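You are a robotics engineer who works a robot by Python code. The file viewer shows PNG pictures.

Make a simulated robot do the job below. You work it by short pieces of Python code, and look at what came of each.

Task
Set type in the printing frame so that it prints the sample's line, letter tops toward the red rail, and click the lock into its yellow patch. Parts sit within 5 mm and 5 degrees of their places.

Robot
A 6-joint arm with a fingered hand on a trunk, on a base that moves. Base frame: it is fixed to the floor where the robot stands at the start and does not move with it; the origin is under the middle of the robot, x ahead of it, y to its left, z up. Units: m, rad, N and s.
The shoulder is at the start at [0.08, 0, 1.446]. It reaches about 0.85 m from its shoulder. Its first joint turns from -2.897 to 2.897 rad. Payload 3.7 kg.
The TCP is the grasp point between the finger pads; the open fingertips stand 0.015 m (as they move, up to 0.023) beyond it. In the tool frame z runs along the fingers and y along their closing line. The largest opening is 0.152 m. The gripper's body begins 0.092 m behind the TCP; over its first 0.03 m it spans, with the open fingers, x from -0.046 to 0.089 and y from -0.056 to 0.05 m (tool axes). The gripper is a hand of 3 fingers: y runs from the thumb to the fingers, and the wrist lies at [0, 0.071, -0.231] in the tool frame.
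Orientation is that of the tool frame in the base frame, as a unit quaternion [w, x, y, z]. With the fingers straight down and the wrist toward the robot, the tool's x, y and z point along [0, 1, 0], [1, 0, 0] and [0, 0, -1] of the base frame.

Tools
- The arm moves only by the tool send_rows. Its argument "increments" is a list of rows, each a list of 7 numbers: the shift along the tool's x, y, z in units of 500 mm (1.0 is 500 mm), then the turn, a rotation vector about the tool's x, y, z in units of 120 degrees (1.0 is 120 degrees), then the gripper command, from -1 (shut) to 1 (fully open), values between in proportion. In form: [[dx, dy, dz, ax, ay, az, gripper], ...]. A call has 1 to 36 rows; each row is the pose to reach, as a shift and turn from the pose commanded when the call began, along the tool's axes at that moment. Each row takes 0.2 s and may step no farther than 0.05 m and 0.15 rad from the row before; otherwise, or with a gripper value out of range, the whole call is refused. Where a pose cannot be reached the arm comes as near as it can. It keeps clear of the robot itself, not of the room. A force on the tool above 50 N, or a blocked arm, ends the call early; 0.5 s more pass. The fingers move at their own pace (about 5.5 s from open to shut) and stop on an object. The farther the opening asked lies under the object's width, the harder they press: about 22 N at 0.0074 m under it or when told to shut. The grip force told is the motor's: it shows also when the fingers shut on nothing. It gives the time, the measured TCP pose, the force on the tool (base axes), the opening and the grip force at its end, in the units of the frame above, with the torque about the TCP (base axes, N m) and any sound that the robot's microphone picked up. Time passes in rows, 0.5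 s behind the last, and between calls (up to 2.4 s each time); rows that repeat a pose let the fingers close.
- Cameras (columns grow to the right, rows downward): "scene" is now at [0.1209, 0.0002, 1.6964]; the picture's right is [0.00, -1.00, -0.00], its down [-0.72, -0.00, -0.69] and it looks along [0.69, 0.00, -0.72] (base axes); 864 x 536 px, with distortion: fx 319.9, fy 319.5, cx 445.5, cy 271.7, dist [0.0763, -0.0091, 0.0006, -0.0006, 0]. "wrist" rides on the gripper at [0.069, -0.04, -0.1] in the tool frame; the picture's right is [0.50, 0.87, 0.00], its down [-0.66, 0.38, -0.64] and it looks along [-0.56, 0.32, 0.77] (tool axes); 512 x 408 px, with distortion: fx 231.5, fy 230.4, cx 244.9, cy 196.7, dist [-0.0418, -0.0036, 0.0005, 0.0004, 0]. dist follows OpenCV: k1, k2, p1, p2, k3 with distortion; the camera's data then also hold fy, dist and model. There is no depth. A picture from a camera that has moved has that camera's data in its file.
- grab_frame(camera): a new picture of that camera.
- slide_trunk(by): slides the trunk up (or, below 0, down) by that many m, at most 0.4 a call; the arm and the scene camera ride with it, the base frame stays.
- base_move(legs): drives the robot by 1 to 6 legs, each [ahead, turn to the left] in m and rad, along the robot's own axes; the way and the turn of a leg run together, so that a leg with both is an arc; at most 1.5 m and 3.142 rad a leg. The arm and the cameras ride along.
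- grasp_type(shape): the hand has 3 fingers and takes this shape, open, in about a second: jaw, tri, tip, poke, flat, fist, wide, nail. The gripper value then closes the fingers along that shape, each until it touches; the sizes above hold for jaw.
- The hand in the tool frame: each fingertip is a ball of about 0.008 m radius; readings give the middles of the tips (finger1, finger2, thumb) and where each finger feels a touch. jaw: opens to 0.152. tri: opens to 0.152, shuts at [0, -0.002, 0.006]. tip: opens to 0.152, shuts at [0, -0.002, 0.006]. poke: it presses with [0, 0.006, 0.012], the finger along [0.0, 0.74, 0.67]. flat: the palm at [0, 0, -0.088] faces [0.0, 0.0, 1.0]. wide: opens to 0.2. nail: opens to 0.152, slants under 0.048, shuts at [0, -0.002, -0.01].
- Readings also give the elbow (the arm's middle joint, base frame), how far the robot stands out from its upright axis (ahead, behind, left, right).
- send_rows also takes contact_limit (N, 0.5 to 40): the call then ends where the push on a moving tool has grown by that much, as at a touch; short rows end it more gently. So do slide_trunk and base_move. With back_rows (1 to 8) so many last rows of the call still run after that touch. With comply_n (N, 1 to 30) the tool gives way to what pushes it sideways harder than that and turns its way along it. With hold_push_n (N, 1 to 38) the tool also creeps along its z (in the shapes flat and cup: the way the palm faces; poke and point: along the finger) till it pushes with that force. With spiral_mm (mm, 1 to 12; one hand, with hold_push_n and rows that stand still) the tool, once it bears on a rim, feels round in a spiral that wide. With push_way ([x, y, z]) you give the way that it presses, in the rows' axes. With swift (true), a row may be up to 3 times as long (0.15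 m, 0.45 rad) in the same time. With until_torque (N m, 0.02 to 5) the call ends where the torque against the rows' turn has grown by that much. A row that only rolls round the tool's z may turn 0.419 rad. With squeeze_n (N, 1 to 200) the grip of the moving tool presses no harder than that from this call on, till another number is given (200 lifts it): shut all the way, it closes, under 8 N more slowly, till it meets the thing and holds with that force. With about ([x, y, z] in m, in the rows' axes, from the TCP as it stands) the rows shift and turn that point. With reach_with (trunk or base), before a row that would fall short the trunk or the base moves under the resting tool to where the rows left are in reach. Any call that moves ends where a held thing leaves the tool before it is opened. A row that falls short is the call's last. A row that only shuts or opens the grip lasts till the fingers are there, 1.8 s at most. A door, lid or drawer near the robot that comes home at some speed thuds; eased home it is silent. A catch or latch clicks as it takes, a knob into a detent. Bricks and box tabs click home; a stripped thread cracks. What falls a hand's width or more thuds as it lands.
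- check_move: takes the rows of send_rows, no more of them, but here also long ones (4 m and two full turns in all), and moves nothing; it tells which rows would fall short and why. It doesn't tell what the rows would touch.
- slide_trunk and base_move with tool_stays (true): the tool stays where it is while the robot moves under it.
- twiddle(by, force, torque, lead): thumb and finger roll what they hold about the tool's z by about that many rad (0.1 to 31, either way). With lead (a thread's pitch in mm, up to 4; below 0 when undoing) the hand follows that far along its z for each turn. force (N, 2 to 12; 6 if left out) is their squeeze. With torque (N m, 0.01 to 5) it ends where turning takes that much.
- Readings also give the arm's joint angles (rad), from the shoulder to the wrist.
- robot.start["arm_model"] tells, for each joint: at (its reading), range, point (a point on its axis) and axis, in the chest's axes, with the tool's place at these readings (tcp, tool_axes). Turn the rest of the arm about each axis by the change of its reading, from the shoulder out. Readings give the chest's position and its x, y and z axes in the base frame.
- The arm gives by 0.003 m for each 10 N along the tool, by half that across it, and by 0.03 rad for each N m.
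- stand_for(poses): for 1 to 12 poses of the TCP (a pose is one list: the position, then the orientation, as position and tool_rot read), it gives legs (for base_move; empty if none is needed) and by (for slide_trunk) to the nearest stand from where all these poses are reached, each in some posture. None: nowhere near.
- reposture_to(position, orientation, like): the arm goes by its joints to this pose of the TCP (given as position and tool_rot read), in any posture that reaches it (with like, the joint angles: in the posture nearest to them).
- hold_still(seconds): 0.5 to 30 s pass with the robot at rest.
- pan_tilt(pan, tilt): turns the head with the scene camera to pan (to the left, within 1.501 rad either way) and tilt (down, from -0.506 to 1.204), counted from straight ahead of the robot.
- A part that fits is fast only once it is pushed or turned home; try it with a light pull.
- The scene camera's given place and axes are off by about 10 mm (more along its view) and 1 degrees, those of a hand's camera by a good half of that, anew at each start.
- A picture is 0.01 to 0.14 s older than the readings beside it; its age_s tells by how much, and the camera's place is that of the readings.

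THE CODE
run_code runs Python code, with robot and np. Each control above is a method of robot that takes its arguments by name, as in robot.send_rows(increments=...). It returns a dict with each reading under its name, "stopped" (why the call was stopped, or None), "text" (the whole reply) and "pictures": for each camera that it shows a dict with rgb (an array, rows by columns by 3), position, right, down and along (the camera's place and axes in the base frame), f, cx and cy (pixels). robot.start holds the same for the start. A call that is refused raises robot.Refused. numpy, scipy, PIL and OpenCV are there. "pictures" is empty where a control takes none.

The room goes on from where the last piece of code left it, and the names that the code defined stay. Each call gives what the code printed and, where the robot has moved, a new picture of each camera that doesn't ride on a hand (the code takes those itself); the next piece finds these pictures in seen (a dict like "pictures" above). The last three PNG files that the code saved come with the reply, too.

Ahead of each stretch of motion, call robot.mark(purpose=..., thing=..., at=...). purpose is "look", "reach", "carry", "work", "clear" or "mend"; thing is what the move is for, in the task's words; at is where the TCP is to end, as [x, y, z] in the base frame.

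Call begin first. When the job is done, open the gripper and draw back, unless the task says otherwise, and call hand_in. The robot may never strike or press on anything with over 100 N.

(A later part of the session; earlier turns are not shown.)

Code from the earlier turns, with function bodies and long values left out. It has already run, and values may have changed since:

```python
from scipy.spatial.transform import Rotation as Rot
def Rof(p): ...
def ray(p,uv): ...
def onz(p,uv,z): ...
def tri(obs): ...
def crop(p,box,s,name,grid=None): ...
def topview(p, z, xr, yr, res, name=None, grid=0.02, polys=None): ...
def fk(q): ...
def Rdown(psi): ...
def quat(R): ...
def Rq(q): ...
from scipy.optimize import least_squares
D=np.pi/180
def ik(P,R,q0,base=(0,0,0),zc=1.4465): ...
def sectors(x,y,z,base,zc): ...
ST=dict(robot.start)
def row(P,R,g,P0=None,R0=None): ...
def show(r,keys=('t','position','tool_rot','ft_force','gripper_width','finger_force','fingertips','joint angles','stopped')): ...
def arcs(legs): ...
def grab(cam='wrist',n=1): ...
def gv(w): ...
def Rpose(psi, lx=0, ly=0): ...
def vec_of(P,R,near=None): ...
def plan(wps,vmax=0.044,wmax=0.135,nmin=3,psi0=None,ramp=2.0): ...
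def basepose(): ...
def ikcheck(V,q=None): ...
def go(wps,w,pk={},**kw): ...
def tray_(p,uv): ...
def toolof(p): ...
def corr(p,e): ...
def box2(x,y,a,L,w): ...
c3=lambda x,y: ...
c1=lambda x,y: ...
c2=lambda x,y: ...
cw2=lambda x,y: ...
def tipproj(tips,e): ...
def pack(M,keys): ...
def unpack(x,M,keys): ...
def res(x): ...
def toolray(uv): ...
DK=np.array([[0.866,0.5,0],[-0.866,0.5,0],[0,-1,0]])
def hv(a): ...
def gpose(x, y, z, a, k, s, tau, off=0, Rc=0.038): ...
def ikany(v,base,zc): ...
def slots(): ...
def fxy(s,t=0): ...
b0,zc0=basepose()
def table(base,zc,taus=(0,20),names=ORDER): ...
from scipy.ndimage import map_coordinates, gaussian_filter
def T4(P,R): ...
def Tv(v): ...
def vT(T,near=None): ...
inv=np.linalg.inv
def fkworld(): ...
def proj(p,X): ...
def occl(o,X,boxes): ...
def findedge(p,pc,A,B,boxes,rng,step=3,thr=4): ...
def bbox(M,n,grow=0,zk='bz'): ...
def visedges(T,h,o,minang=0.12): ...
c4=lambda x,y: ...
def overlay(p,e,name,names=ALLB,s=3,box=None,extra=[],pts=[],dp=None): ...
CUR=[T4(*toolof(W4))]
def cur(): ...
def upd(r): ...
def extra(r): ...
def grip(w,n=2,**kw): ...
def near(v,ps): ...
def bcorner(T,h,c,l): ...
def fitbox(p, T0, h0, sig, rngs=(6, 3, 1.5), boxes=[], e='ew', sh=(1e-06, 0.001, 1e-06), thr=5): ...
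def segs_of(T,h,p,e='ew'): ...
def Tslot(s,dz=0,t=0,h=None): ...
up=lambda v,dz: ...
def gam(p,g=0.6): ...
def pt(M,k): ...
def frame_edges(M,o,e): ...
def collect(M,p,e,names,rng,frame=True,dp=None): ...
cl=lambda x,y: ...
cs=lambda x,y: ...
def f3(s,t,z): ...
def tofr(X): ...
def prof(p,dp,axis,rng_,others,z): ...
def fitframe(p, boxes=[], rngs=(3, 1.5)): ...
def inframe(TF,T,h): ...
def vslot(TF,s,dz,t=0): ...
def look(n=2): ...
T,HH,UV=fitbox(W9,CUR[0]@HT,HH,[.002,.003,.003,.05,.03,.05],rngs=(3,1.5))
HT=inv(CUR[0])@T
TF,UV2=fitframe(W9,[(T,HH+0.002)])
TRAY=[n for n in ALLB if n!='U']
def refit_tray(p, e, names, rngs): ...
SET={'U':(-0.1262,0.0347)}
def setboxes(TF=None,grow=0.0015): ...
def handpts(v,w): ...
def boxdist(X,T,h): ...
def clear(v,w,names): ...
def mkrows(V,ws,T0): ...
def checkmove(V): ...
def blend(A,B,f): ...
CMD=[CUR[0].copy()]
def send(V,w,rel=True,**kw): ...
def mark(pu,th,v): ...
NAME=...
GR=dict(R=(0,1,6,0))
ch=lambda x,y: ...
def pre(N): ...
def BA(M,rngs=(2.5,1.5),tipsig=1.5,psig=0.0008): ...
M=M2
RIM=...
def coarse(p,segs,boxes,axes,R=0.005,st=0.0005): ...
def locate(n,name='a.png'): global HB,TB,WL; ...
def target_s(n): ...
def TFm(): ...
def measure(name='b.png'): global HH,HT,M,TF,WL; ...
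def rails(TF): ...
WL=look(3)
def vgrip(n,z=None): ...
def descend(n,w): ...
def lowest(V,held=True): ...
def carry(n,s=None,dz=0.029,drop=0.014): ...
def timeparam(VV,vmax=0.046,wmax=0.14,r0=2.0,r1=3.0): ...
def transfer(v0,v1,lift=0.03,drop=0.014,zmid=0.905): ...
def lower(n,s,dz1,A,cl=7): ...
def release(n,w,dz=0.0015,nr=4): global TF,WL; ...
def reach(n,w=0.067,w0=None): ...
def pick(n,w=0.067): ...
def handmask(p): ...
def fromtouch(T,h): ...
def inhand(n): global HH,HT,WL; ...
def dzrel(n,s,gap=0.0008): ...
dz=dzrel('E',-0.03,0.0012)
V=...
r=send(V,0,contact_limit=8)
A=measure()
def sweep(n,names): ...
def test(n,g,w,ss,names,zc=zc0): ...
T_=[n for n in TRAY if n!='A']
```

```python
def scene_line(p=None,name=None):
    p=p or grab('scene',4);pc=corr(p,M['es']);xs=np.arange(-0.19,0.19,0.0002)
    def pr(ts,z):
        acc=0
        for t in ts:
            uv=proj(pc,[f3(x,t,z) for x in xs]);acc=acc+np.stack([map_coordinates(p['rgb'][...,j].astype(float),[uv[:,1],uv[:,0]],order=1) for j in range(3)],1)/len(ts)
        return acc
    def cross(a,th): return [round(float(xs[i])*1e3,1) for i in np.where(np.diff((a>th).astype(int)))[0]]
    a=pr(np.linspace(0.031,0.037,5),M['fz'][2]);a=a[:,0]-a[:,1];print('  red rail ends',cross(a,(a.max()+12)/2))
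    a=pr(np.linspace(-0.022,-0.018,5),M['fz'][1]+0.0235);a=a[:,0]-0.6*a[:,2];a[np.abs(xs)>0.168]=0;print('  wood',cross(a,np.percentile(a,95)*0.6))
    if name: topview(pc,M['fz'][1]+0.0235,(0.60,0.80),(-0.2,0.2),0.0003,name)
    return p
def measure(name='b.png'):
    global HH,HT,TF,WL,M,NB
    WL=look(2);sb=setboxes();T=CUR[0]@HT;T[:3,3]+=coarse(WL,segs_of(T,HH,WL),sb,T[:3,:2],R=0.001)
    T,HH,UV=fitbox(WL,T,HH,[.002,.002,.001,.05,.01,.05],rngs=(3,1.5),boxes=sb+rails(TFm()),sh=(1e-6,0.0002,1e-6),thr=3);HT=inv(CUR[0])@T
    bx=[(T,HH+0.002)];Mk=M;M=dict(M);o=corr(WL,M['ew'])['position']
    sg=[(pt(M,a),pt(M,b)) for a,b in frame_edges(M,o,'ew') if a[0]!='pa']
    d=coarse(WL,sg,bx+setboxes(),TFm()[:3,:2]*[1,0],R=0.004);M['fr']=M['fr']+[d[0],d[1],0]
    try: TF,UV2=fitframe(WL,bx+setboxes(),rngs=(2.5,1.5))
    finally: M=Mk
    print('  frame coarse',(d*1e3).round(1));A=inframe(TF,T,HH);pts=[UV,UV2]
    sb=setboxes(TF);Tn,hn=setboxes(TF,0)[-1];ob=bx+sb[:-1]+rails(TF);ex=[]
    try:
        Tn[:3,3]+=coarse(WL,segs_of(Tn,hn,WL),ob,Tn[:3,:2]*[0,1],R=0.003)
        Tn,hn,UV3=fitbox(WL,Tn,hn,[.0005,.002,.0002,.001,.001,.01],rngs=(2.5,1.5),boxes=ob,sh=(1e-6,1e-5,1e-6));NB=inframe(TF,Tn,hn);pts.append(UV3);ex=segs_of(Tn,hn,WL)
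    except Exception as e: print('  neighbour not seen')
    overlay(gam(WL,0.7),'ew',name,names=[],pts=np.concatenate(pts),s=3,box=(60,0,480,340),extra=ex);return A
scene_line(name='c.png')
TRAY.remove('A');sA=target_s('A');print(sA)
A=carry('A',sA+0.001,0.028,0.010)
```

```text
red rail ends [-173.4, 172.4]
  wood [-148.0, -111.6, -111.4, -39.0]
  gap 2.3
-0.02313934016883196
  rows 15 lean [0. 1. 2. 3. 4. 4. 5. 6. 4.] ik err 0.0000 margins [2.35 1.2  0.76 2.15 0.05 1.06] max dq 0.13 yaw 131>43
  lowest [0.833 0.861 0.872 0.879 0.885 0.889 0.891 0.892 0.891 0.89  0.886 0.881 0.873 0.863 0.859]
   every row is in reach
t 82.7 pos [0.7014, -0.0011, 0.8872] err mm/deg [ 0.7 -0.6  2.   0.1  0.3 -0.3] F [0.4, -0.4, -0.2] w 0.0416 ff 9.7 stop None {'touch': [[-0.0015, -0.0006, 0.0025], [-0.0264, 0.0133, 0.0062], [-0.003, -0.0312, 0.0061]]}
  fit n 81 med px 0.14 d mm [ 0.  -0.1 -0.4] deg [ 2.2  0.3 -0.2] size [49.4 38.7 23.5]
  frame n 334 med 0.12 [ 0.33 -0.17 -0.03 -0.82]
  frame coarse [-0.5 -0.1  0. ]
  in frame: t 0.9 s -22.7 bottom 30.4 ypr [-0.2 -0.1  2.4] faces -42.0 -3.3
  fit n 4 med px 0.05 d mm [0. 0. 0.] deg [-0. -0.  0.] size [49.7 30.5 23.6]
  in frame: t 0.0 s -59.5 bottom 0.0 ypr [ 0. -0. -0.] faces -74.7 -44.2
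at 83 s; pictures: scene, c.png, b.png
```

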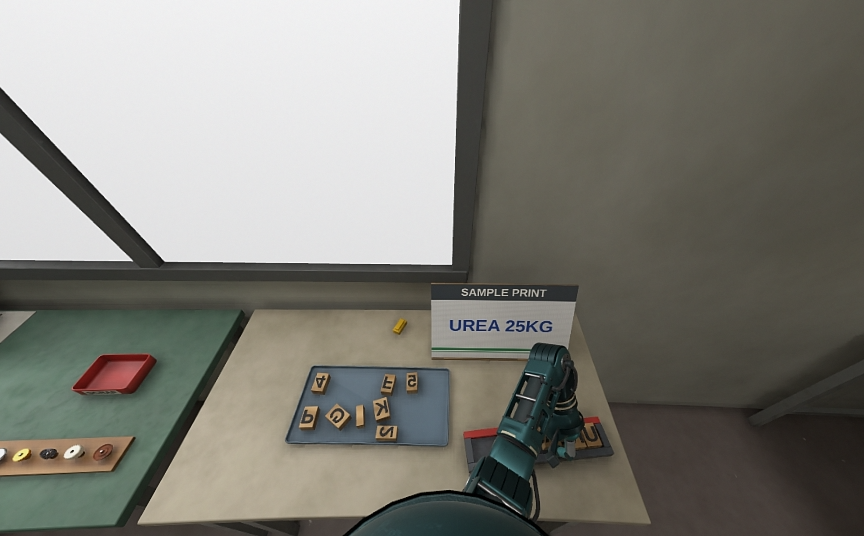

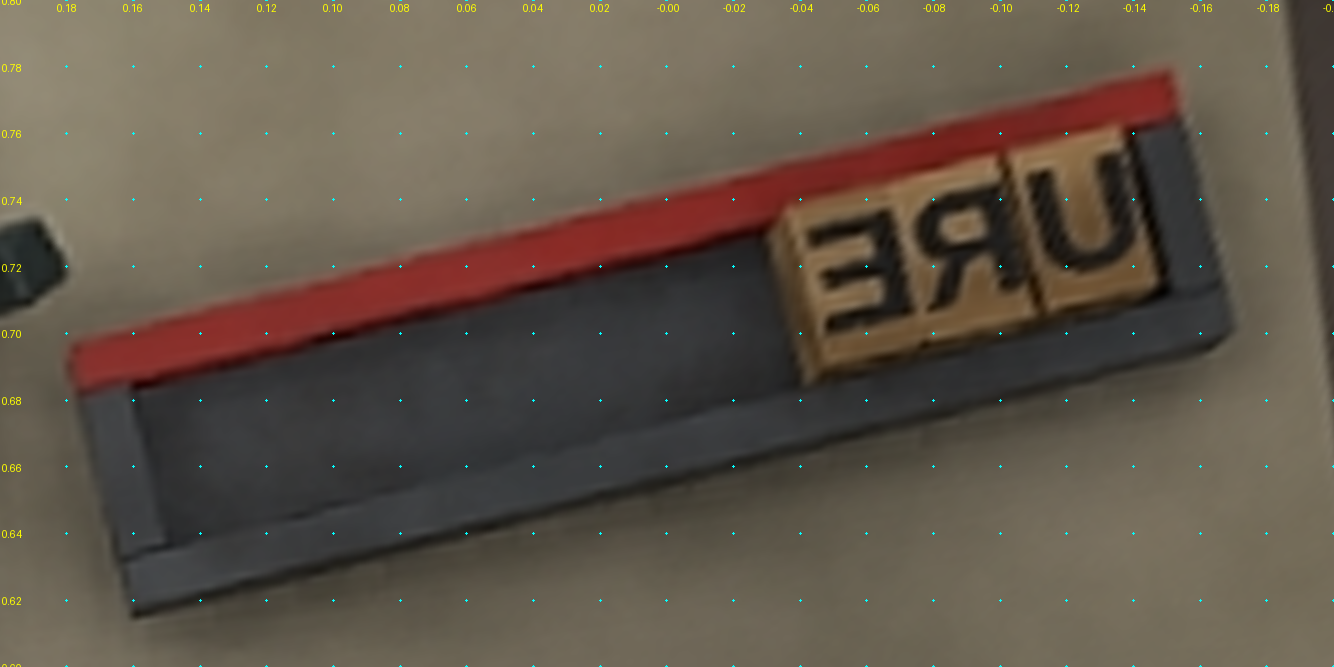

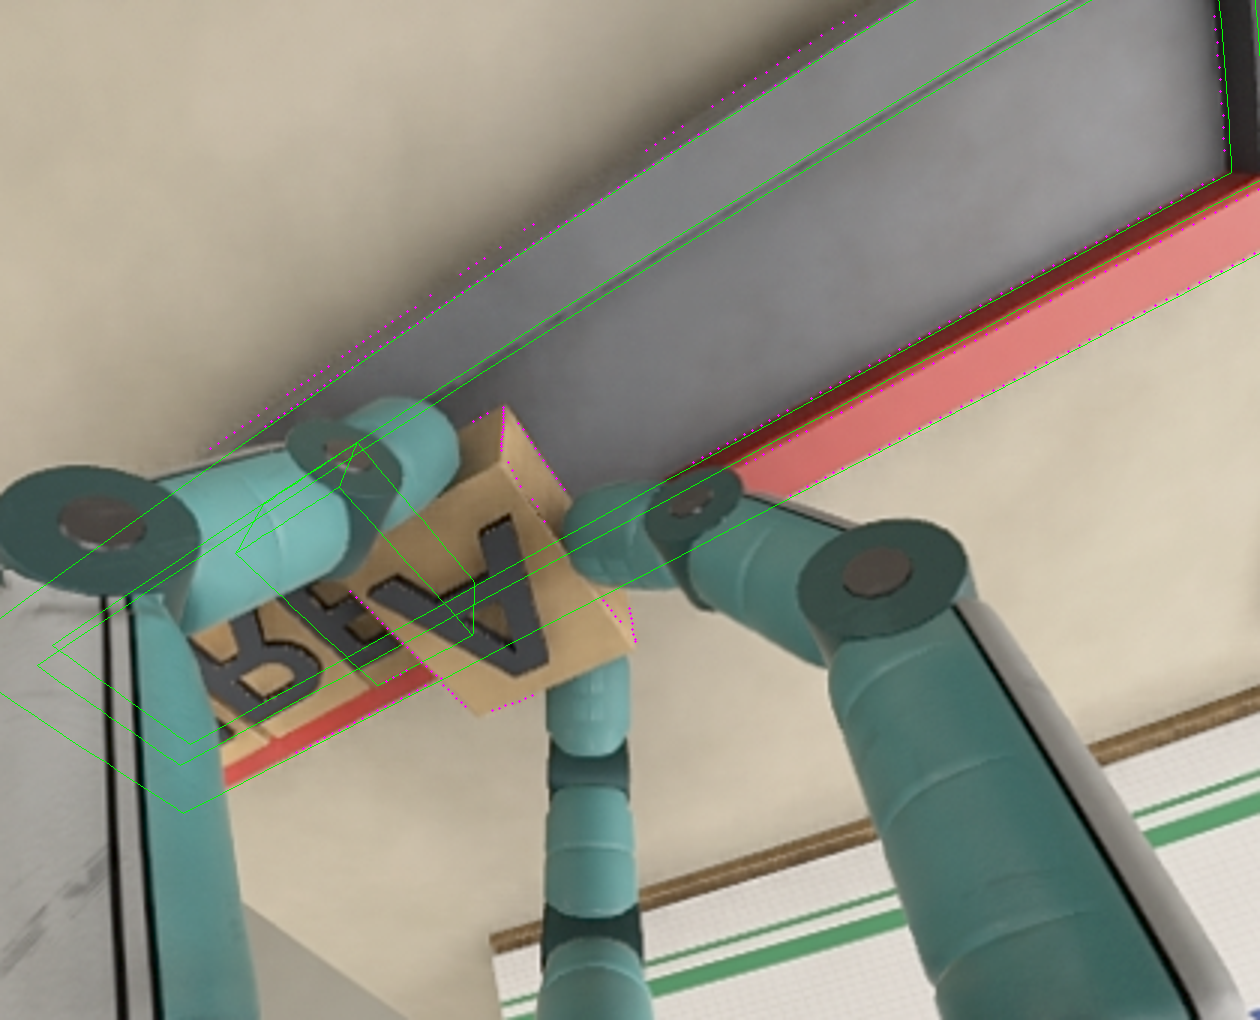

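```python
def place(n,s,A,w=0.067,s1=None,pushed=None,dzr=0):
    dz=dzrel(n,s) if GR[n][1]%2 else DZB;z0=A[2,3]-HH[2];s1=s if s1 is None else s1;print('  dz',dz)
    zs=list(np.linspace(z0-0.004,dz+0.0025,max(2,int((z0-dz-0.0065)/0.0048)+2)))
    pts=[(s,z) for z in zs]
    if abs(s1-s)<0.003: pts+=[(s1,dz)]
    else: pts+=[(s-0.002,dz+0.0008)]+[(x,dz+0.0003) for x in np.linspace(s-0.002,s1,int((s-s1-0.002)/0.0048)+2)[1:]]
    V=np.array([vslot(TF,*a) for a in pts]);er,m,_=ikcheck(V);assert er<2e-3,(er,m)
    mark('carry',NAME[n],V[-1]);r=send(V,0,contact_limit=8)
    if not r['stopped'] and pushed: SET.update(pushed)
    A=measure()
    if abs(A[1,3]-s1)<0.004 and A[2,3]-HH[2]<0.0078: release(n,w,dzr)
SET['U']=(-0.130,0.0347);SET['R']=(-0.0933,0.0337);SET['E']=(-0.0607,0.0305)
place('A',-0.0228,A,s1=-0.0238)
```

```text
dz 0.004067909647456382
t 84.6 pos [0.7001, 0.0004, 0.8596] err mm/deg [ 0.3  0.7 -0.8 -0.1 -0.1  0. ] F [-0.6, 2.1, 5.0] w 0.0421 ff 9.9 stop None {'touch': [[-0.0016, -0.0005, 0.0034], [-0.0292, 0.0118, 0.0095], [-0.0037, -0.031, 0.0055]]}
  fit n 79 med px 0.09 d mm [ 0.  -0.1 -0.4] deg [-0.7  0.1  0.4] size [49.4 38.7 23.5]
  frame n 254 med 0.15 [ 0.59  0.13 -0.06 -1.33]
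  frame coarse [-1.  -0.2  0. ]
  in frame: t 0.6 s -23.5 bottom 3.5 ypr [ 0.3  0.2 -0.8] faces -42.9 -4.2
  fit n 13 med px 0.07 d mm [-0.1 -0.  -0. ] deg [-0.  0.  0.] size [49.7 30.5 23.6]
  in frame: t -0.1 s -60.2 bottom -0.0 ypr [ 0.  0. -0.] faces -75.5 -45.0
t 87.7 F [4.2, -0.2, 0.9] w 0.0687 ff 0.0 stop None
  tips [[0.0365, 0.0207, 0.0058], [-0.04, 0.0228, 0.0067], [-0.0002, -0.0419, 0.0058]] {'mean force': [0.43, 0.0, 0.67], 'touch': [None, [-0.0427, 0.0199, 0.0165], None]}
  tips [[0.0365, 0.0207, 0.0058], [-0.04, 0.0228, 0.0067], [-0.0002, -0.0419, 0.0058]]
  frame n 240 med 0.19 [-0.78 -0.15 -0.08  2.46]
  fit n 117 med px 0.11 d mm [1.9 0.  0.6] deg [-0.7 -0.3  1.4] size [49.4 38.7 23.5]
  in frame: t 2.3 s -23.6 bottom -3.2 ypr [ 1.4 -0.3 -0.7] faces -42.9 -4.2
at 88 s; pictures: scene, b.png, c.png
```

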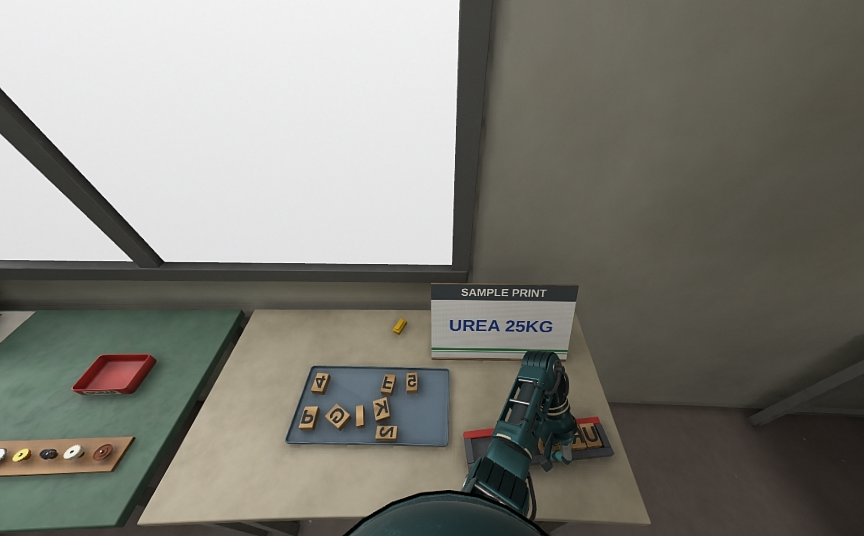

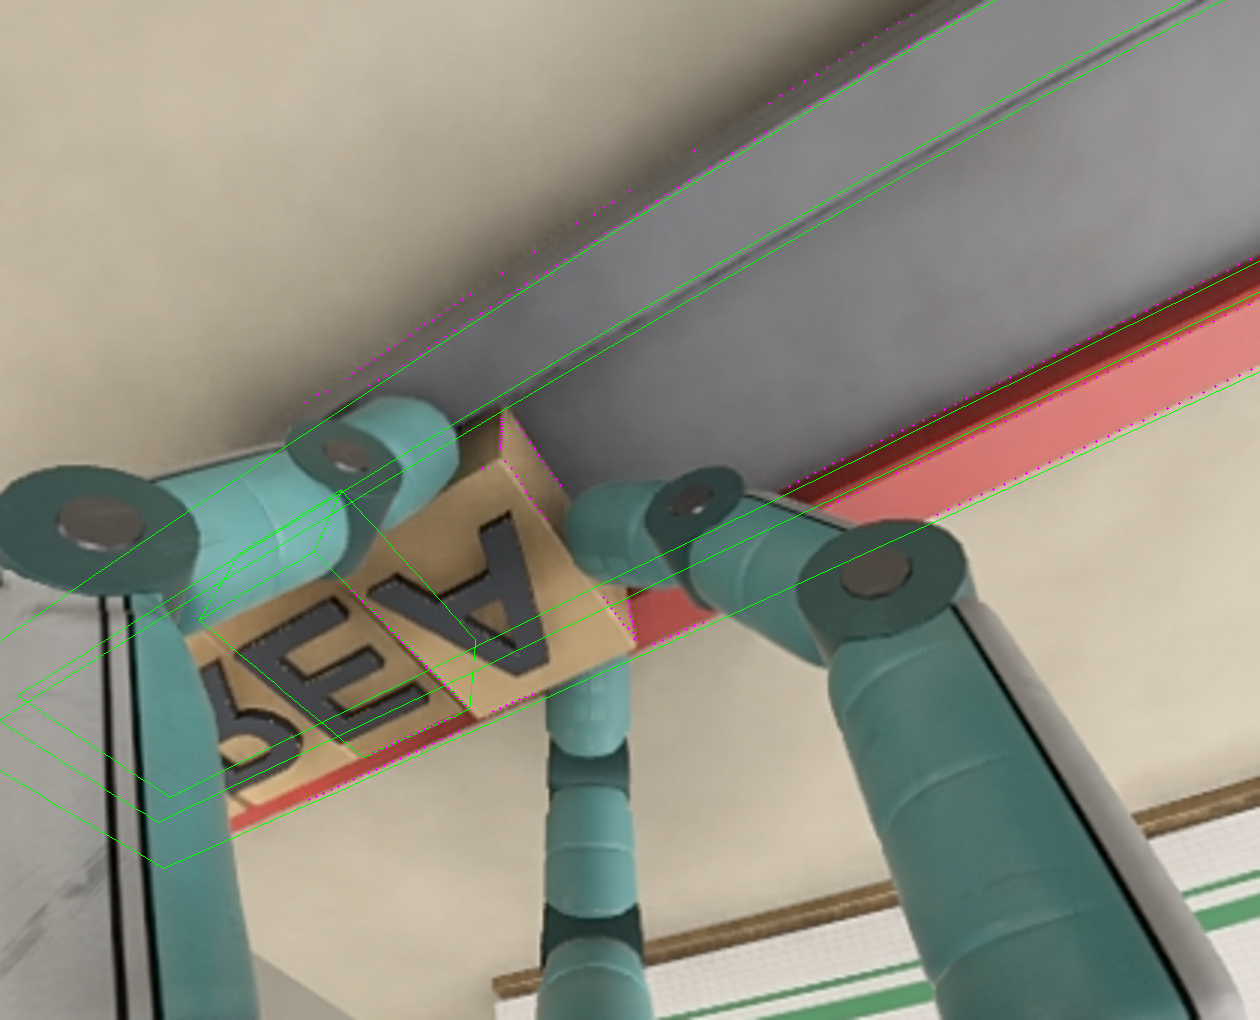

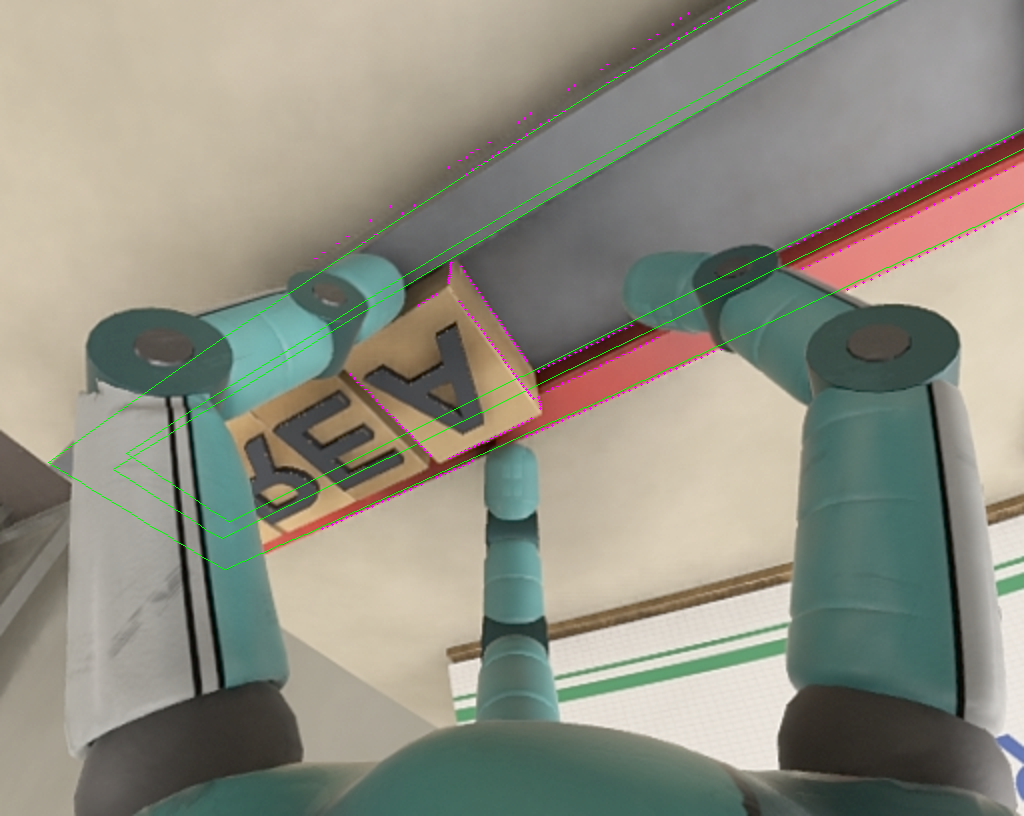

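```python
_dz=dzrel
def dzrel(n,s,gap=0.002): return _dz(n,s,gap)
test('sp',(0,1,34,0),0.067,[0.008],TRAY)
def reach(n,w=0.067,w0=None,hov=0.028,drop=0.014):
    vg=vgrip(n);print('  clearance',clear(vg,w,TRAY))
    V=transfer(vT(CMD[0]),up(vg,hov),drop=drop);print('  lowest',lowest(V,False).round(3))
    assert checkmove(V)
    ws=np.full(len(V),w);ws[:2]=w0 or w
    mark('reach',NAME[n],vg);r=send(V,ws,rel=False);assert not r['stopped'];locate(n,'b.png')
reach('sp',hov=0.025,drop=0.008)
crop(WL,(150,80,380,260),5,'a.png')
```

```text
sp (0, 1, 34, 0) yaw 48 {'sp': 3.2} sweep {'G': 1.3} | j4 0.78 j6 -1.88 j7 -0.58  | j4 0.93 j6 -2.01 j7 -0.56 FAIL
    place 0.008 ['j4 0.68 j6 -1.83 j7 -1.52 ', 'j4 0.80 j6 -1.91 j7 -1.55 ', 'j4 0.90 j6 -1.98 j7 -1.57 ']
  clearance {'sp': 3.2}
  rows 17 lean [ 0. 18. 28. 32. 34. 34. 31. 26. 16.] ik err 0.0009 margins [2.37 1.02 0.51 2.22 0.   1.68] max dq 0.21 yaw 44>48
  lowest [0.85  0.874 0.881 0.888 0.892 0.893 0.892 0.891 0.888 0.885 0.881 0.875 0.868 0.862 0.857 0.855 0.854]
   would fall short: row 16 (row 16: joint 5 at its end (1 is at the shoulder); short by 0.003 m and 0.07 rad; another posture of the arm reaches the last pose; with reach_with the robot looks for a place from which the rows are in reach)
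Traceback (most recent call last):
  File "code51", line 11, in <module>
    reach('sp',hov=0.025,drop=0.008)
    ~~~~~^^^^^^^^^^^^^^^^^^^^^^^^^^^
  File "code51", line 8, in reach
    assert checkmove(V)
           ~~~~~~~~~^^^
AssertionError
at 88 s; pictures: scene
```

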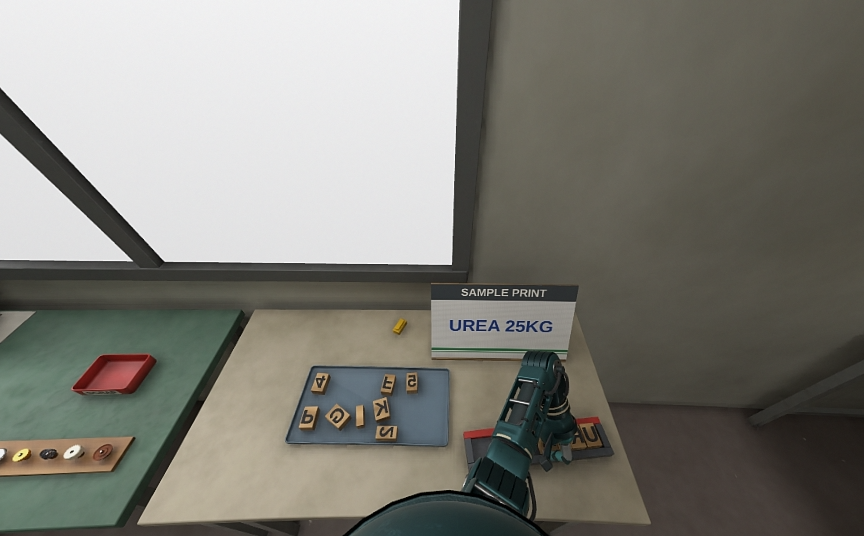

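```python
test('sp',(0,1,33,0),0.067,[0.008],TRAY,zc0+0.016);test('two',(0,1,10,-0.002),0.067,[0.033],TRAY,zc0+0.016)
mark('clear',NAME['A'],up(vT(CUR[0]),0.016))
r=upd(robot.slide_trunk(by=0.016));print(r['position'],r['chest position'],r['ft_force'],r['stopped']);CMD[0]=blend(T4([0,0,0.016],np.eye(3))@CMD[0],CUR[0],0.5);b0,zc0=basepose()
def reach(n,w=0.067,w0=None,hov=0.028,drop=0.014,lift=0.03):
    vg=vgrip(n);print('  clearance',clear(vg,w,TRAY))
    V=transfer(vT(CMD[0]),up(vg,hov),drop=drop,lift=lift);print('  lowest',lowest(V,False).round(3))
    assert checkmove(V)
    ws=np.full(len(V),w);ws[:2]=w0 or w
    mark('reach',NAME[n],vg);r=send(V,ws,rel=False);assert not r['stopped'];locate(n,'b.png')
reach('sp',hov=0.025,drop=0.008,lift=0.014)
crop(WL,(150,80,380,260),5,'a.png')
```

```text
sp (0, 1, 33, 0) yaw 48 {'sp': 3.2} sweep {'G': 0.8} | j4 0.64 j6 -1.79 j7 -0.59  | j4 0.95 j6 -2.01 j7 -0.54 
    place 0.008 ['j4 0.56 j6 -1.73 j7 -1.47 ', 'j4 0.72 j6 -1.83 j7 -1.51 ', 'j4 0.83 j6 -1.92 j7 -1.54 ']
two (0, 1, 10, -0.002) yaw 125 {'two': 3.2} sweep {'rim2': 2.7} | j4 1.33 j6 -1.71 j7 -1.54  | j4 1.50 j6 -1.84 j7 -1.63 
    place 0.033 ['j4 1.26 j6 -1.91 j7 -1.24 ', 'j4 1.33 j6 -1.96 j7 -1.27 ', 'j4 1.39 j6 -2.01 j7 -1.30 ']
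[0.7016, 0.0005, 0.8746] [0.3115, 0.1812, 1.4623] [0.0, -0.9, -0.3] None
  clearance {'sp': 3.2}
  rows 15 lean [ 0. 14. 23. 28. 30. 30. 28. 22. 10.] ik err 0.0000 margins [2.37 1.05 0.6  2.24 0.05 1.71] max dq 0.26 yaw 43>48
  lowest [0.867 0.879 0.886 0.891 0.892 0.891 0.889 0.887 0.883 0.879 0.873 0.865 0.859 0.855 0.854]
   every row is in reach
t 92.0 pos [0.7034, 0.4555, 0.8812] err mm/deg [ 3.4  0.3 -0.2 -0.   0.1 -0.2] F [-0.1, -0.7, 0.5] w 0.0673 ff 0.2 stop None {}
  fit n 32 med px 0.05 d mm [-0.  -0.6 -0. ] deg [ 0.  -0.  -0.2] size [49.4 17.5 23.5]
   sp coarse [0.9344 1.9044 0.    ] [ 0.707   0.4472 18.6615  0.0175] top 0.8458
at 92 s; pictures: scene, b.png, a.png
```

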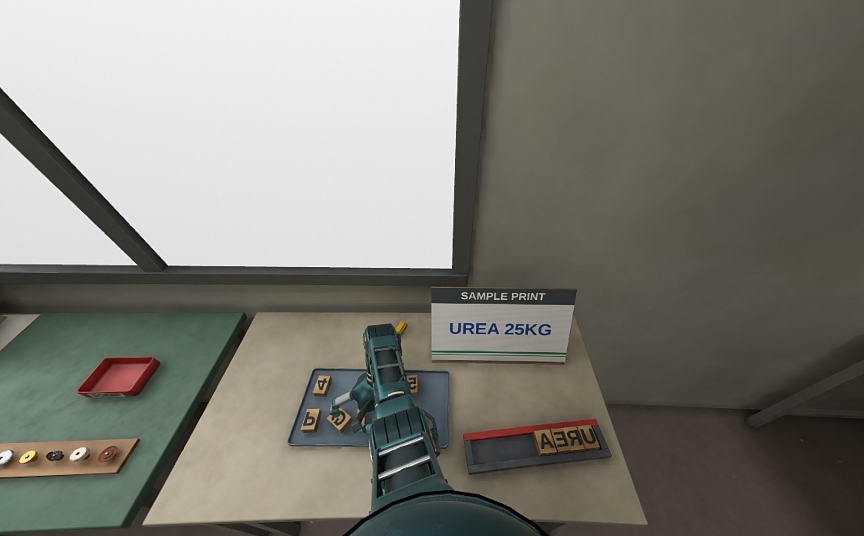

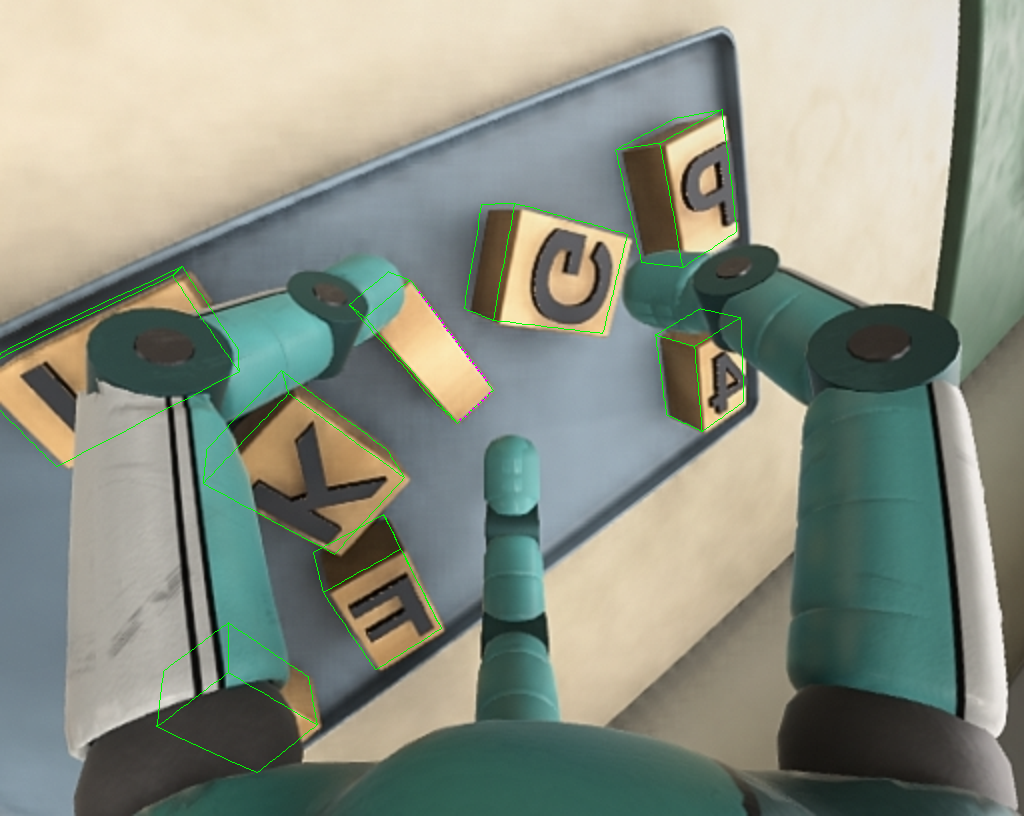

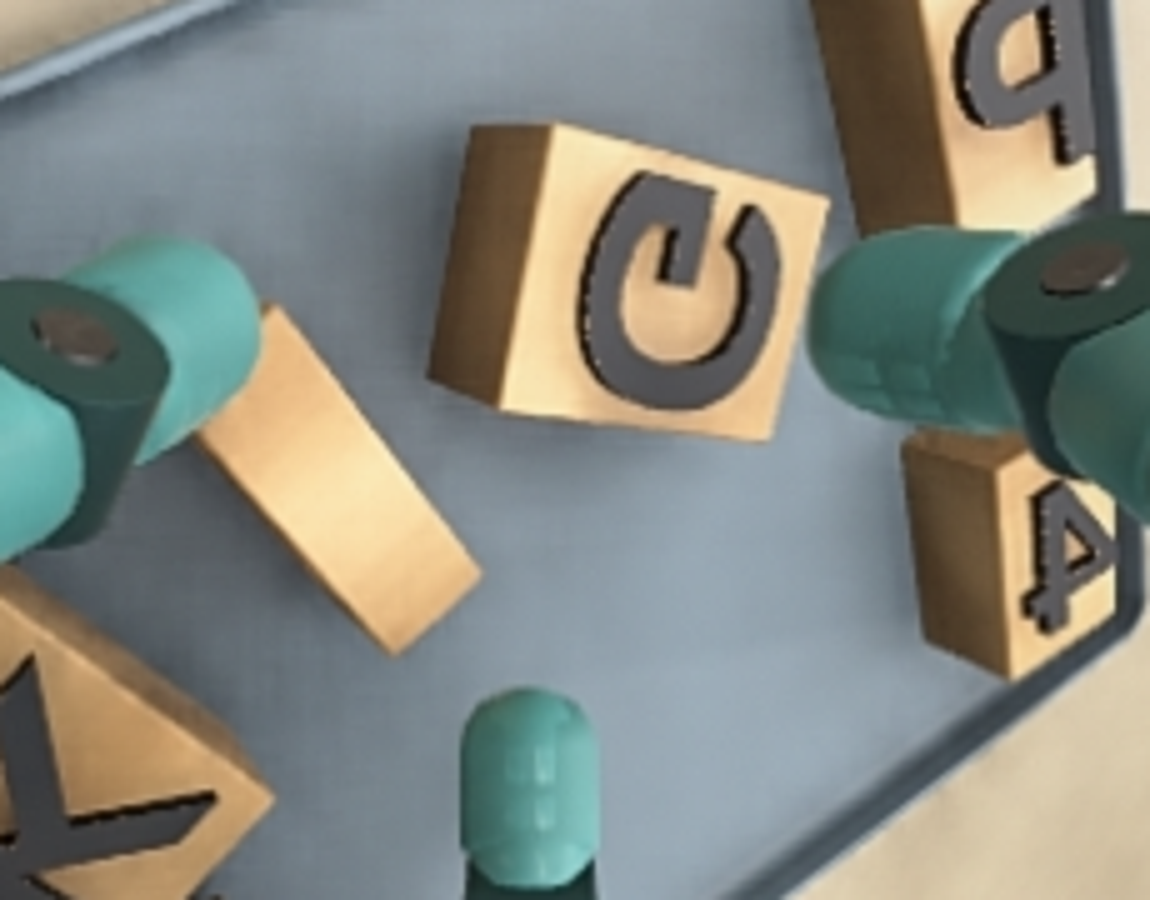

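```python
scene_line()
ZG=0.8398;GR['sp']=(0,1,33,-0.001)
pick('sp')
```

```text
red rail ends [-173.2, 172.4]
  wood [-147.4, -45.0, -42.0, 1.2]
t 93.1 pos [0.7004, 0.4579, 0.8551] err mm/deg [-1.2 -0.4 -0.3  0.2  0.1  0.3] F [0.0, -0.8, 0.9] w 0.0673 ff 0.1 stop None {}
t 96.4 F [-0.6, 1.0, 4.1] w 0.0422 ff 8.5 stop None
  tips [[0.005, 0.0024, 0.0027], [-0.0316, 0.0182, 0.0058], [0.0005, -0.0348, 0.0057]] {'mean force': [-0.09, 0.22, 0.75], 'touch': [[0.0014, 0.0051, 0.0134], [-0.0285, 0.0131, 0.0066], [-0.003, -0.0299, 0.0061]]}
  fit n 22 med px 0.16 d mm [-0.4 -0.3  0.2] deg [0.2 0.  1.3] size [49.4 17.5 23.5]
  touches on the sort (from top middle, mm) [array([ 2.3, -9.7,  2.7]), array([ 23.7, -32.2,  -3.6]), array([-26.3, -31. ,  -2.7])]
at 96 s; pictures: scene, a.png
```

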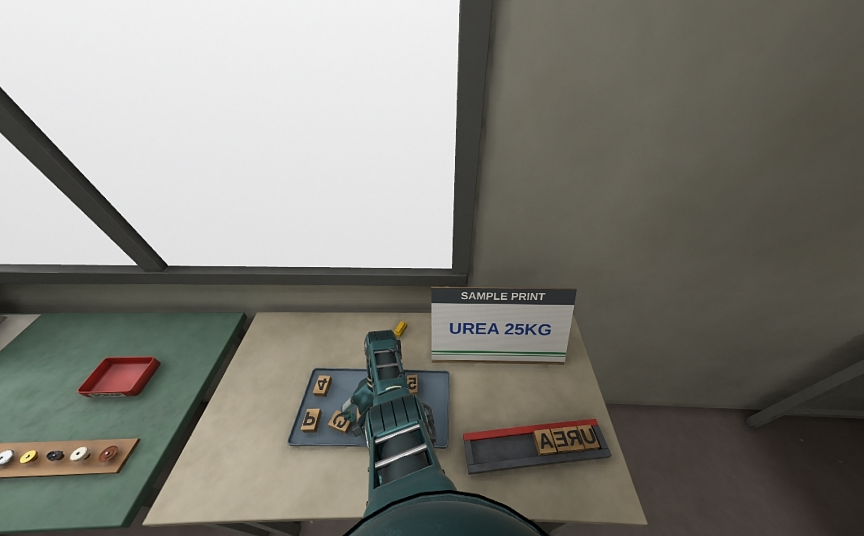

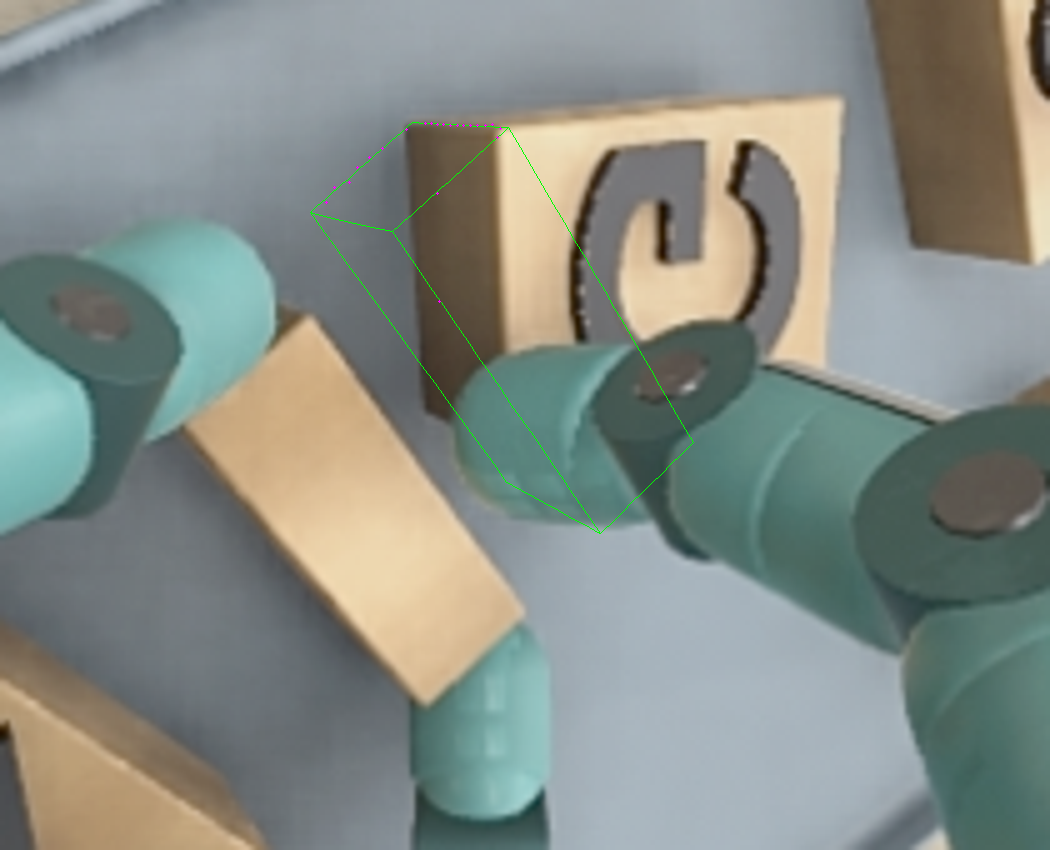

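```python
ST['touch'][0]=None
inhand('sp')
```

```text
fit n 28 med px 0.06 d mm [0.  0.9 0.1] deg [-0.3  0.  -0.5] size [49.4 17.5 23.5]
  touches on the sort (from top middle, mm) [None, array([25. , -0.6, -3.6]), array([-25. ,  -1. ,  -2.8])]
at 96 s; pictures: a.png
```

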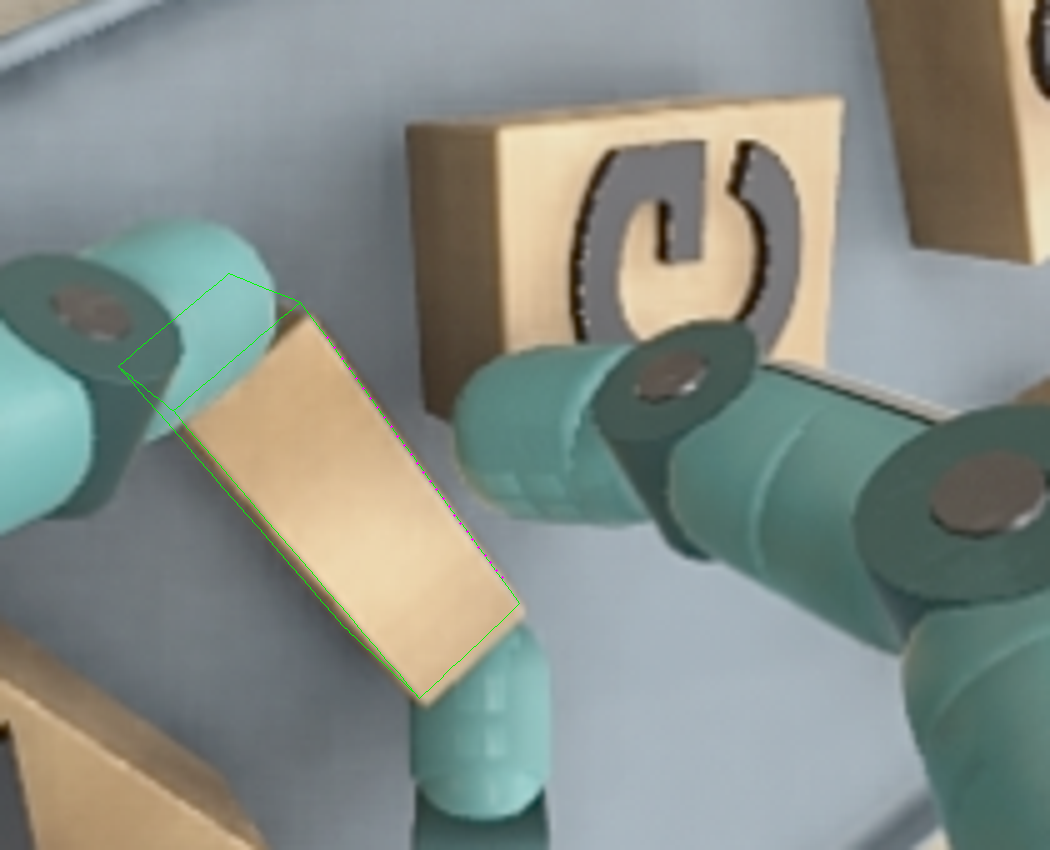

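```python
def fitcorners(p,T0,h,ob,sig):
    pc=corr(p,M['ew']);mk=lambda x:T0@T4(x[:3],Rot.from_rotvec(x[3:6]).as_matrix())
    s=least_squares(lambda x:np.r_[(proj(pc,[bcorner(mk(x),h,*k) for k in ob])-np.array(list(ob.values()))).ravel()/0.5,x/np.array(sig)],np.zeros(6),x_scale=sig)
    print('  corners',(s.x[:3]*1e3).round(1),(s.x[3:]/D).round(1),(s.fun[:-6]*0.5).round(1));return mk(s.x)
cc=lambda x,y:(160+x/5-.5,90+y/5-.5)
T=fitcorners(WL,CUR[0]@HT,HH,{('BL',1):cc(309,315),('TL',1):cc(526,612),('TR',1):cc(426,708),('BR',1):cc(186,428)},[.003,.003,.001,.02,.02,.05]);HT=inv(CUR[0])@T
print([None if a is None else (((inv(HT)@np.r_[a,1])[:3]-[0,0,HH[2]])*1e3).round(1) for a in ST['touch']])
TRAY.remove('sp');SET['A']=(-0.0228,0.0387);sS=target_s('sp')+0.0005;print(sS)
V=transfer(vT(CMD[0]),vslot(TFm(),sS+0.001,0.027),lift=0.032,zmid=0.915,drop=0.01);print(lowest(V).round(3))
assert checkmove(V)
mark('carry',NAME['sp'],vslot(TFm(),sS,0.003));r=send(V,0,rel=False)
WL=look(3);overlay(gam(WL,0.7),'ew','a.png',names=[],extra=segs_of(CUR[0]@HT,HH,WL),s=5,box=(160,90,370,260))
```

```text
corners [ 1.7 -0.2  0.2] [-0.5  0.5  0.2] [ 0.2  0.4 -0.1  0.1  0.2 -0.2 -0.4 -0.3]
[None, array([23.2, -0.6, -3.6]), array([-26.8,  -0.7,  -3.1])]
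  gap 2.2
0.008009314700625271
  rows 17 lean [ 8. 21. 27. 30. 33. 34. 33. 31. 22.] ik err 0.0000 margins [2.16 1.07 0.62 2.55 0.04 1.45] max dq 0.33 yaw 48>44
[0.829 0.854 0.864 0.875 0.883 0.89  0.894 0.897 0.899 0.899 0.896 0.89  0.879 0.87  0.863 0.859 0.858]
   every row is in reach
t 100.3 pos [0.6924, 0.0192, 0.8951] err mm/deg [-1.1  0.1  2.3 -0.1 -0.3 -0.2] F [0.0, 0.2, -0.5] w 0.041 ff 10.2 stop None {'touch': [None, [-0.0281, 0.0128, 0.0053], [-0.0032, -0.029, 0.006]]}
at 100 s; pictures: scene, a.png
```

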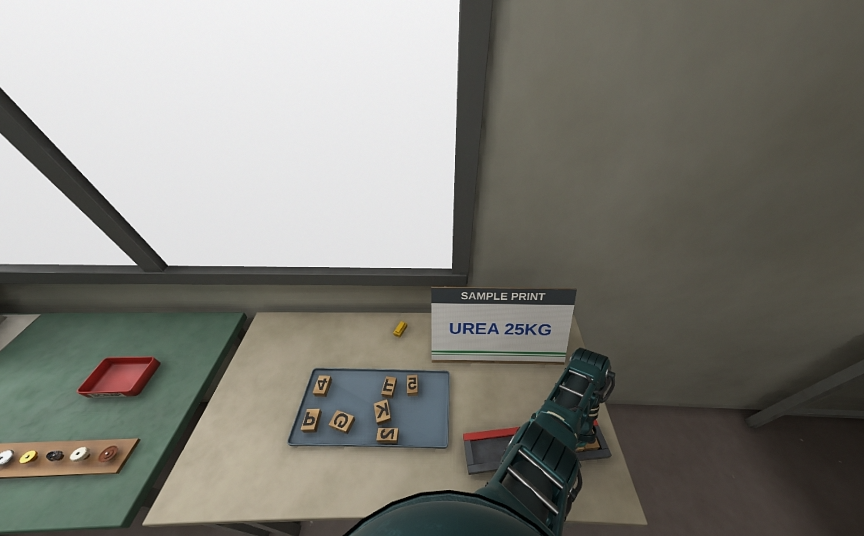

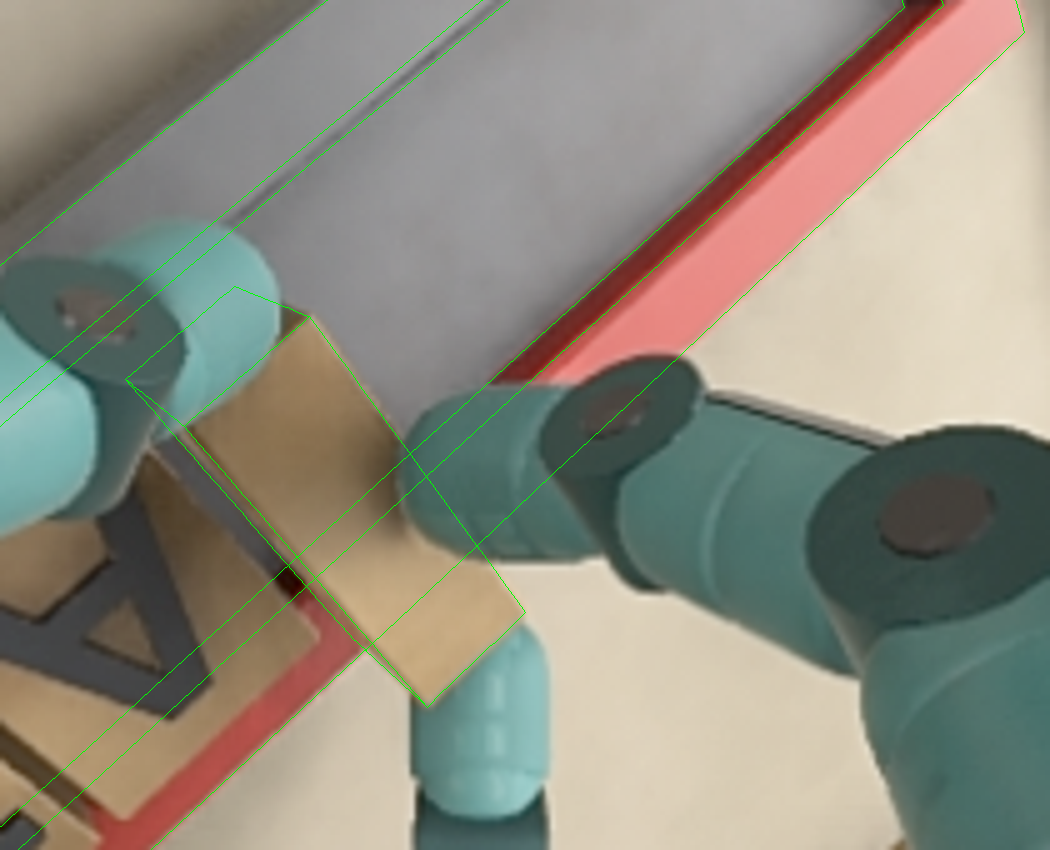

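```python
_fitbox=fitbox;FIX=[True]
def measure(name='b.png'):
    global HH,HT,TF,WL,M,NB
    WL=look(2);sb=setboxes();T=CUR[0]@HT;UV=np.zeros((0,2))
    if not FIX[0]:
        T[:3,3]+=coarse(WL,segs_of(T,HH,WL),sb,T[:3,:2],R=0.001)
        T,HH,UV=fitbox(WL,T,HH,[.002,.002,.001,.05,.01,.05],rngs=(3,1.5),boxes=sb+rails(TFm()),sh=(1e-6,0.0002,1e-6),thr=3);HT=inv(CUR[0])@T
    bx=[(T,HH+0.002)];Mk=M;M=dict(M);o=corr(WL,M['ew'])['position']
    sg=[(pt(M,a),pt(M,b)) for a,b in frame_edges(M,o,'ew') if a[0]!='pa']
    d=coarse(WL,sg,bx+setboxes(),TFm()[:3,:2]*[1,0],R=0.004);M['fr']=M['fr']+[d[0],d[1],0]
    try: TF,UV2=fitframe(WL,bx+setboxes(),rngs=(2.5,1.5))
    finally: M=Mk
    print('  frame coarse',(d*1e3).round(1));A=inframe(TF,T,HH);pts=[UV,UV2]
    sb=setboxes(TF);Tn,hn=setboxes(TF,0)[-1];ob=bx+sb[:-1]+rails(TF);ex=segs_of(T,HH,WL)
    try:
        Tn[:3,3]+=coarse(WL,segs_of(Tn,hn,WL),ob,Tn[:3,:2]*[0,1],R=0.003)
        Tn,hn,UV3=fitbox(WL,Tn,hn,[.001,.002,.0002,.001,.001,.01],rngs=(2.5,1.5),boxes=ob,sh=(1e-6,1e-5,1e-6));NB=inframe(TF,Tn,hn);pts.append(UV3);ex+=segs_of(Tn,hn,WL)
    except Exception as e: print('  neighbour not seen')
    overlay(gam(WL,0.7),'ew',name,names=[],pts=np.concatenate(pts),s=3,box=(60,0,480,340),extra=ex);return A
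def release(n,w,dz=0.0015,nr=4):
    global WL
    v0=vT(CUR[0]);A=inv(TF)@CUR[0]@HT;mark('clear',NAME[n],up(v0,0.03))
    r=send(np.array([up(v0,dz*(i+1)/nr) for i in range(nr)]),w) if dz else grip(w,n=1)
    SET[n]=(A[1,3],M[n][3]);WL=look();overlay(gam(WL,0.7),'ew','c.png',names=[],extra=segs_of(*setboxes(TF,0)[-1],WL),s=2)
A=measure('a.png')
if abs(A[0,3])<0.004 and abs(NB[1,3]+0.0228)<0.002: place('sp',NB[1,3]+0.01935+0.003+0.00875,A)
```

```text
frame n 340 med 0.09 [-0.33  0.38 -0.04  0.08]
  frame coarse [0. 0. 0.]
  in frame: t -0.9 s 8.8 bottom 29.3 ypr [-0.1 -0.  -0.4] faces 0.0 17.5
  fit n 47 med px 0.07 d mm [ 0.1 -0.  -0. ] deg [ 0.  -0.   0.4] size [49.7 38.7 23.6]
  in frame: t 0.1 s -22.3 bottom -0.0 ypr [ 0.4 -0.   0. ] faces -41.7 -3.0
  dz 0.0016409779907241573
t 102.2 pos [0.6943, 0.0201, 0.8681] err mm/deg [ 0.1  1.3  0.8 -0.   0.1 -0. ] F [-0.4, 0.5, 1.2] w 0.0414 ff 10.0 stop None {'touch': [None, [-0.0295, 0.0125, 0.0066], [-0.0036, -0.0298, 0.0068]]}
  frame n 318 med 0.10 [-0.44  1.28  0.04  0.28]
  frame coarse [0. 0. 0.]
  in frame: t 0.3 s 9.2 bottom 2.2 ypr [-0.1 -0.   0.1] faces 0.4 17.9
  fit n 66 med px 0.04 d mm [ 0.   0.2 -0. ] deg [ 0. -0.  0.] size [49.7 38.7 23.6]
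  in frame: t 0.0 s -22.1 bottom -0.0 ypr [ 0. -0.  0.] faces -41.4 -2.7
t 104.5 F [4.1, -1.2, 4.6] w 0.0645 ff 3.1 stop None
  tips [[0.0238, 0.0138, 0.003], [-0.042, 0.0244, 0.0057], [-0.0007, -0.0379, 0.0049]] {'mean force': [0.7, 0.29, 5.92], 'touch': [None, [-0.0452, 0.0199, 0.0147], [-0.0043, -0.0373, 0.0099]]}
at 104 s; pictures: scene, a.png, b.png, c.png
```

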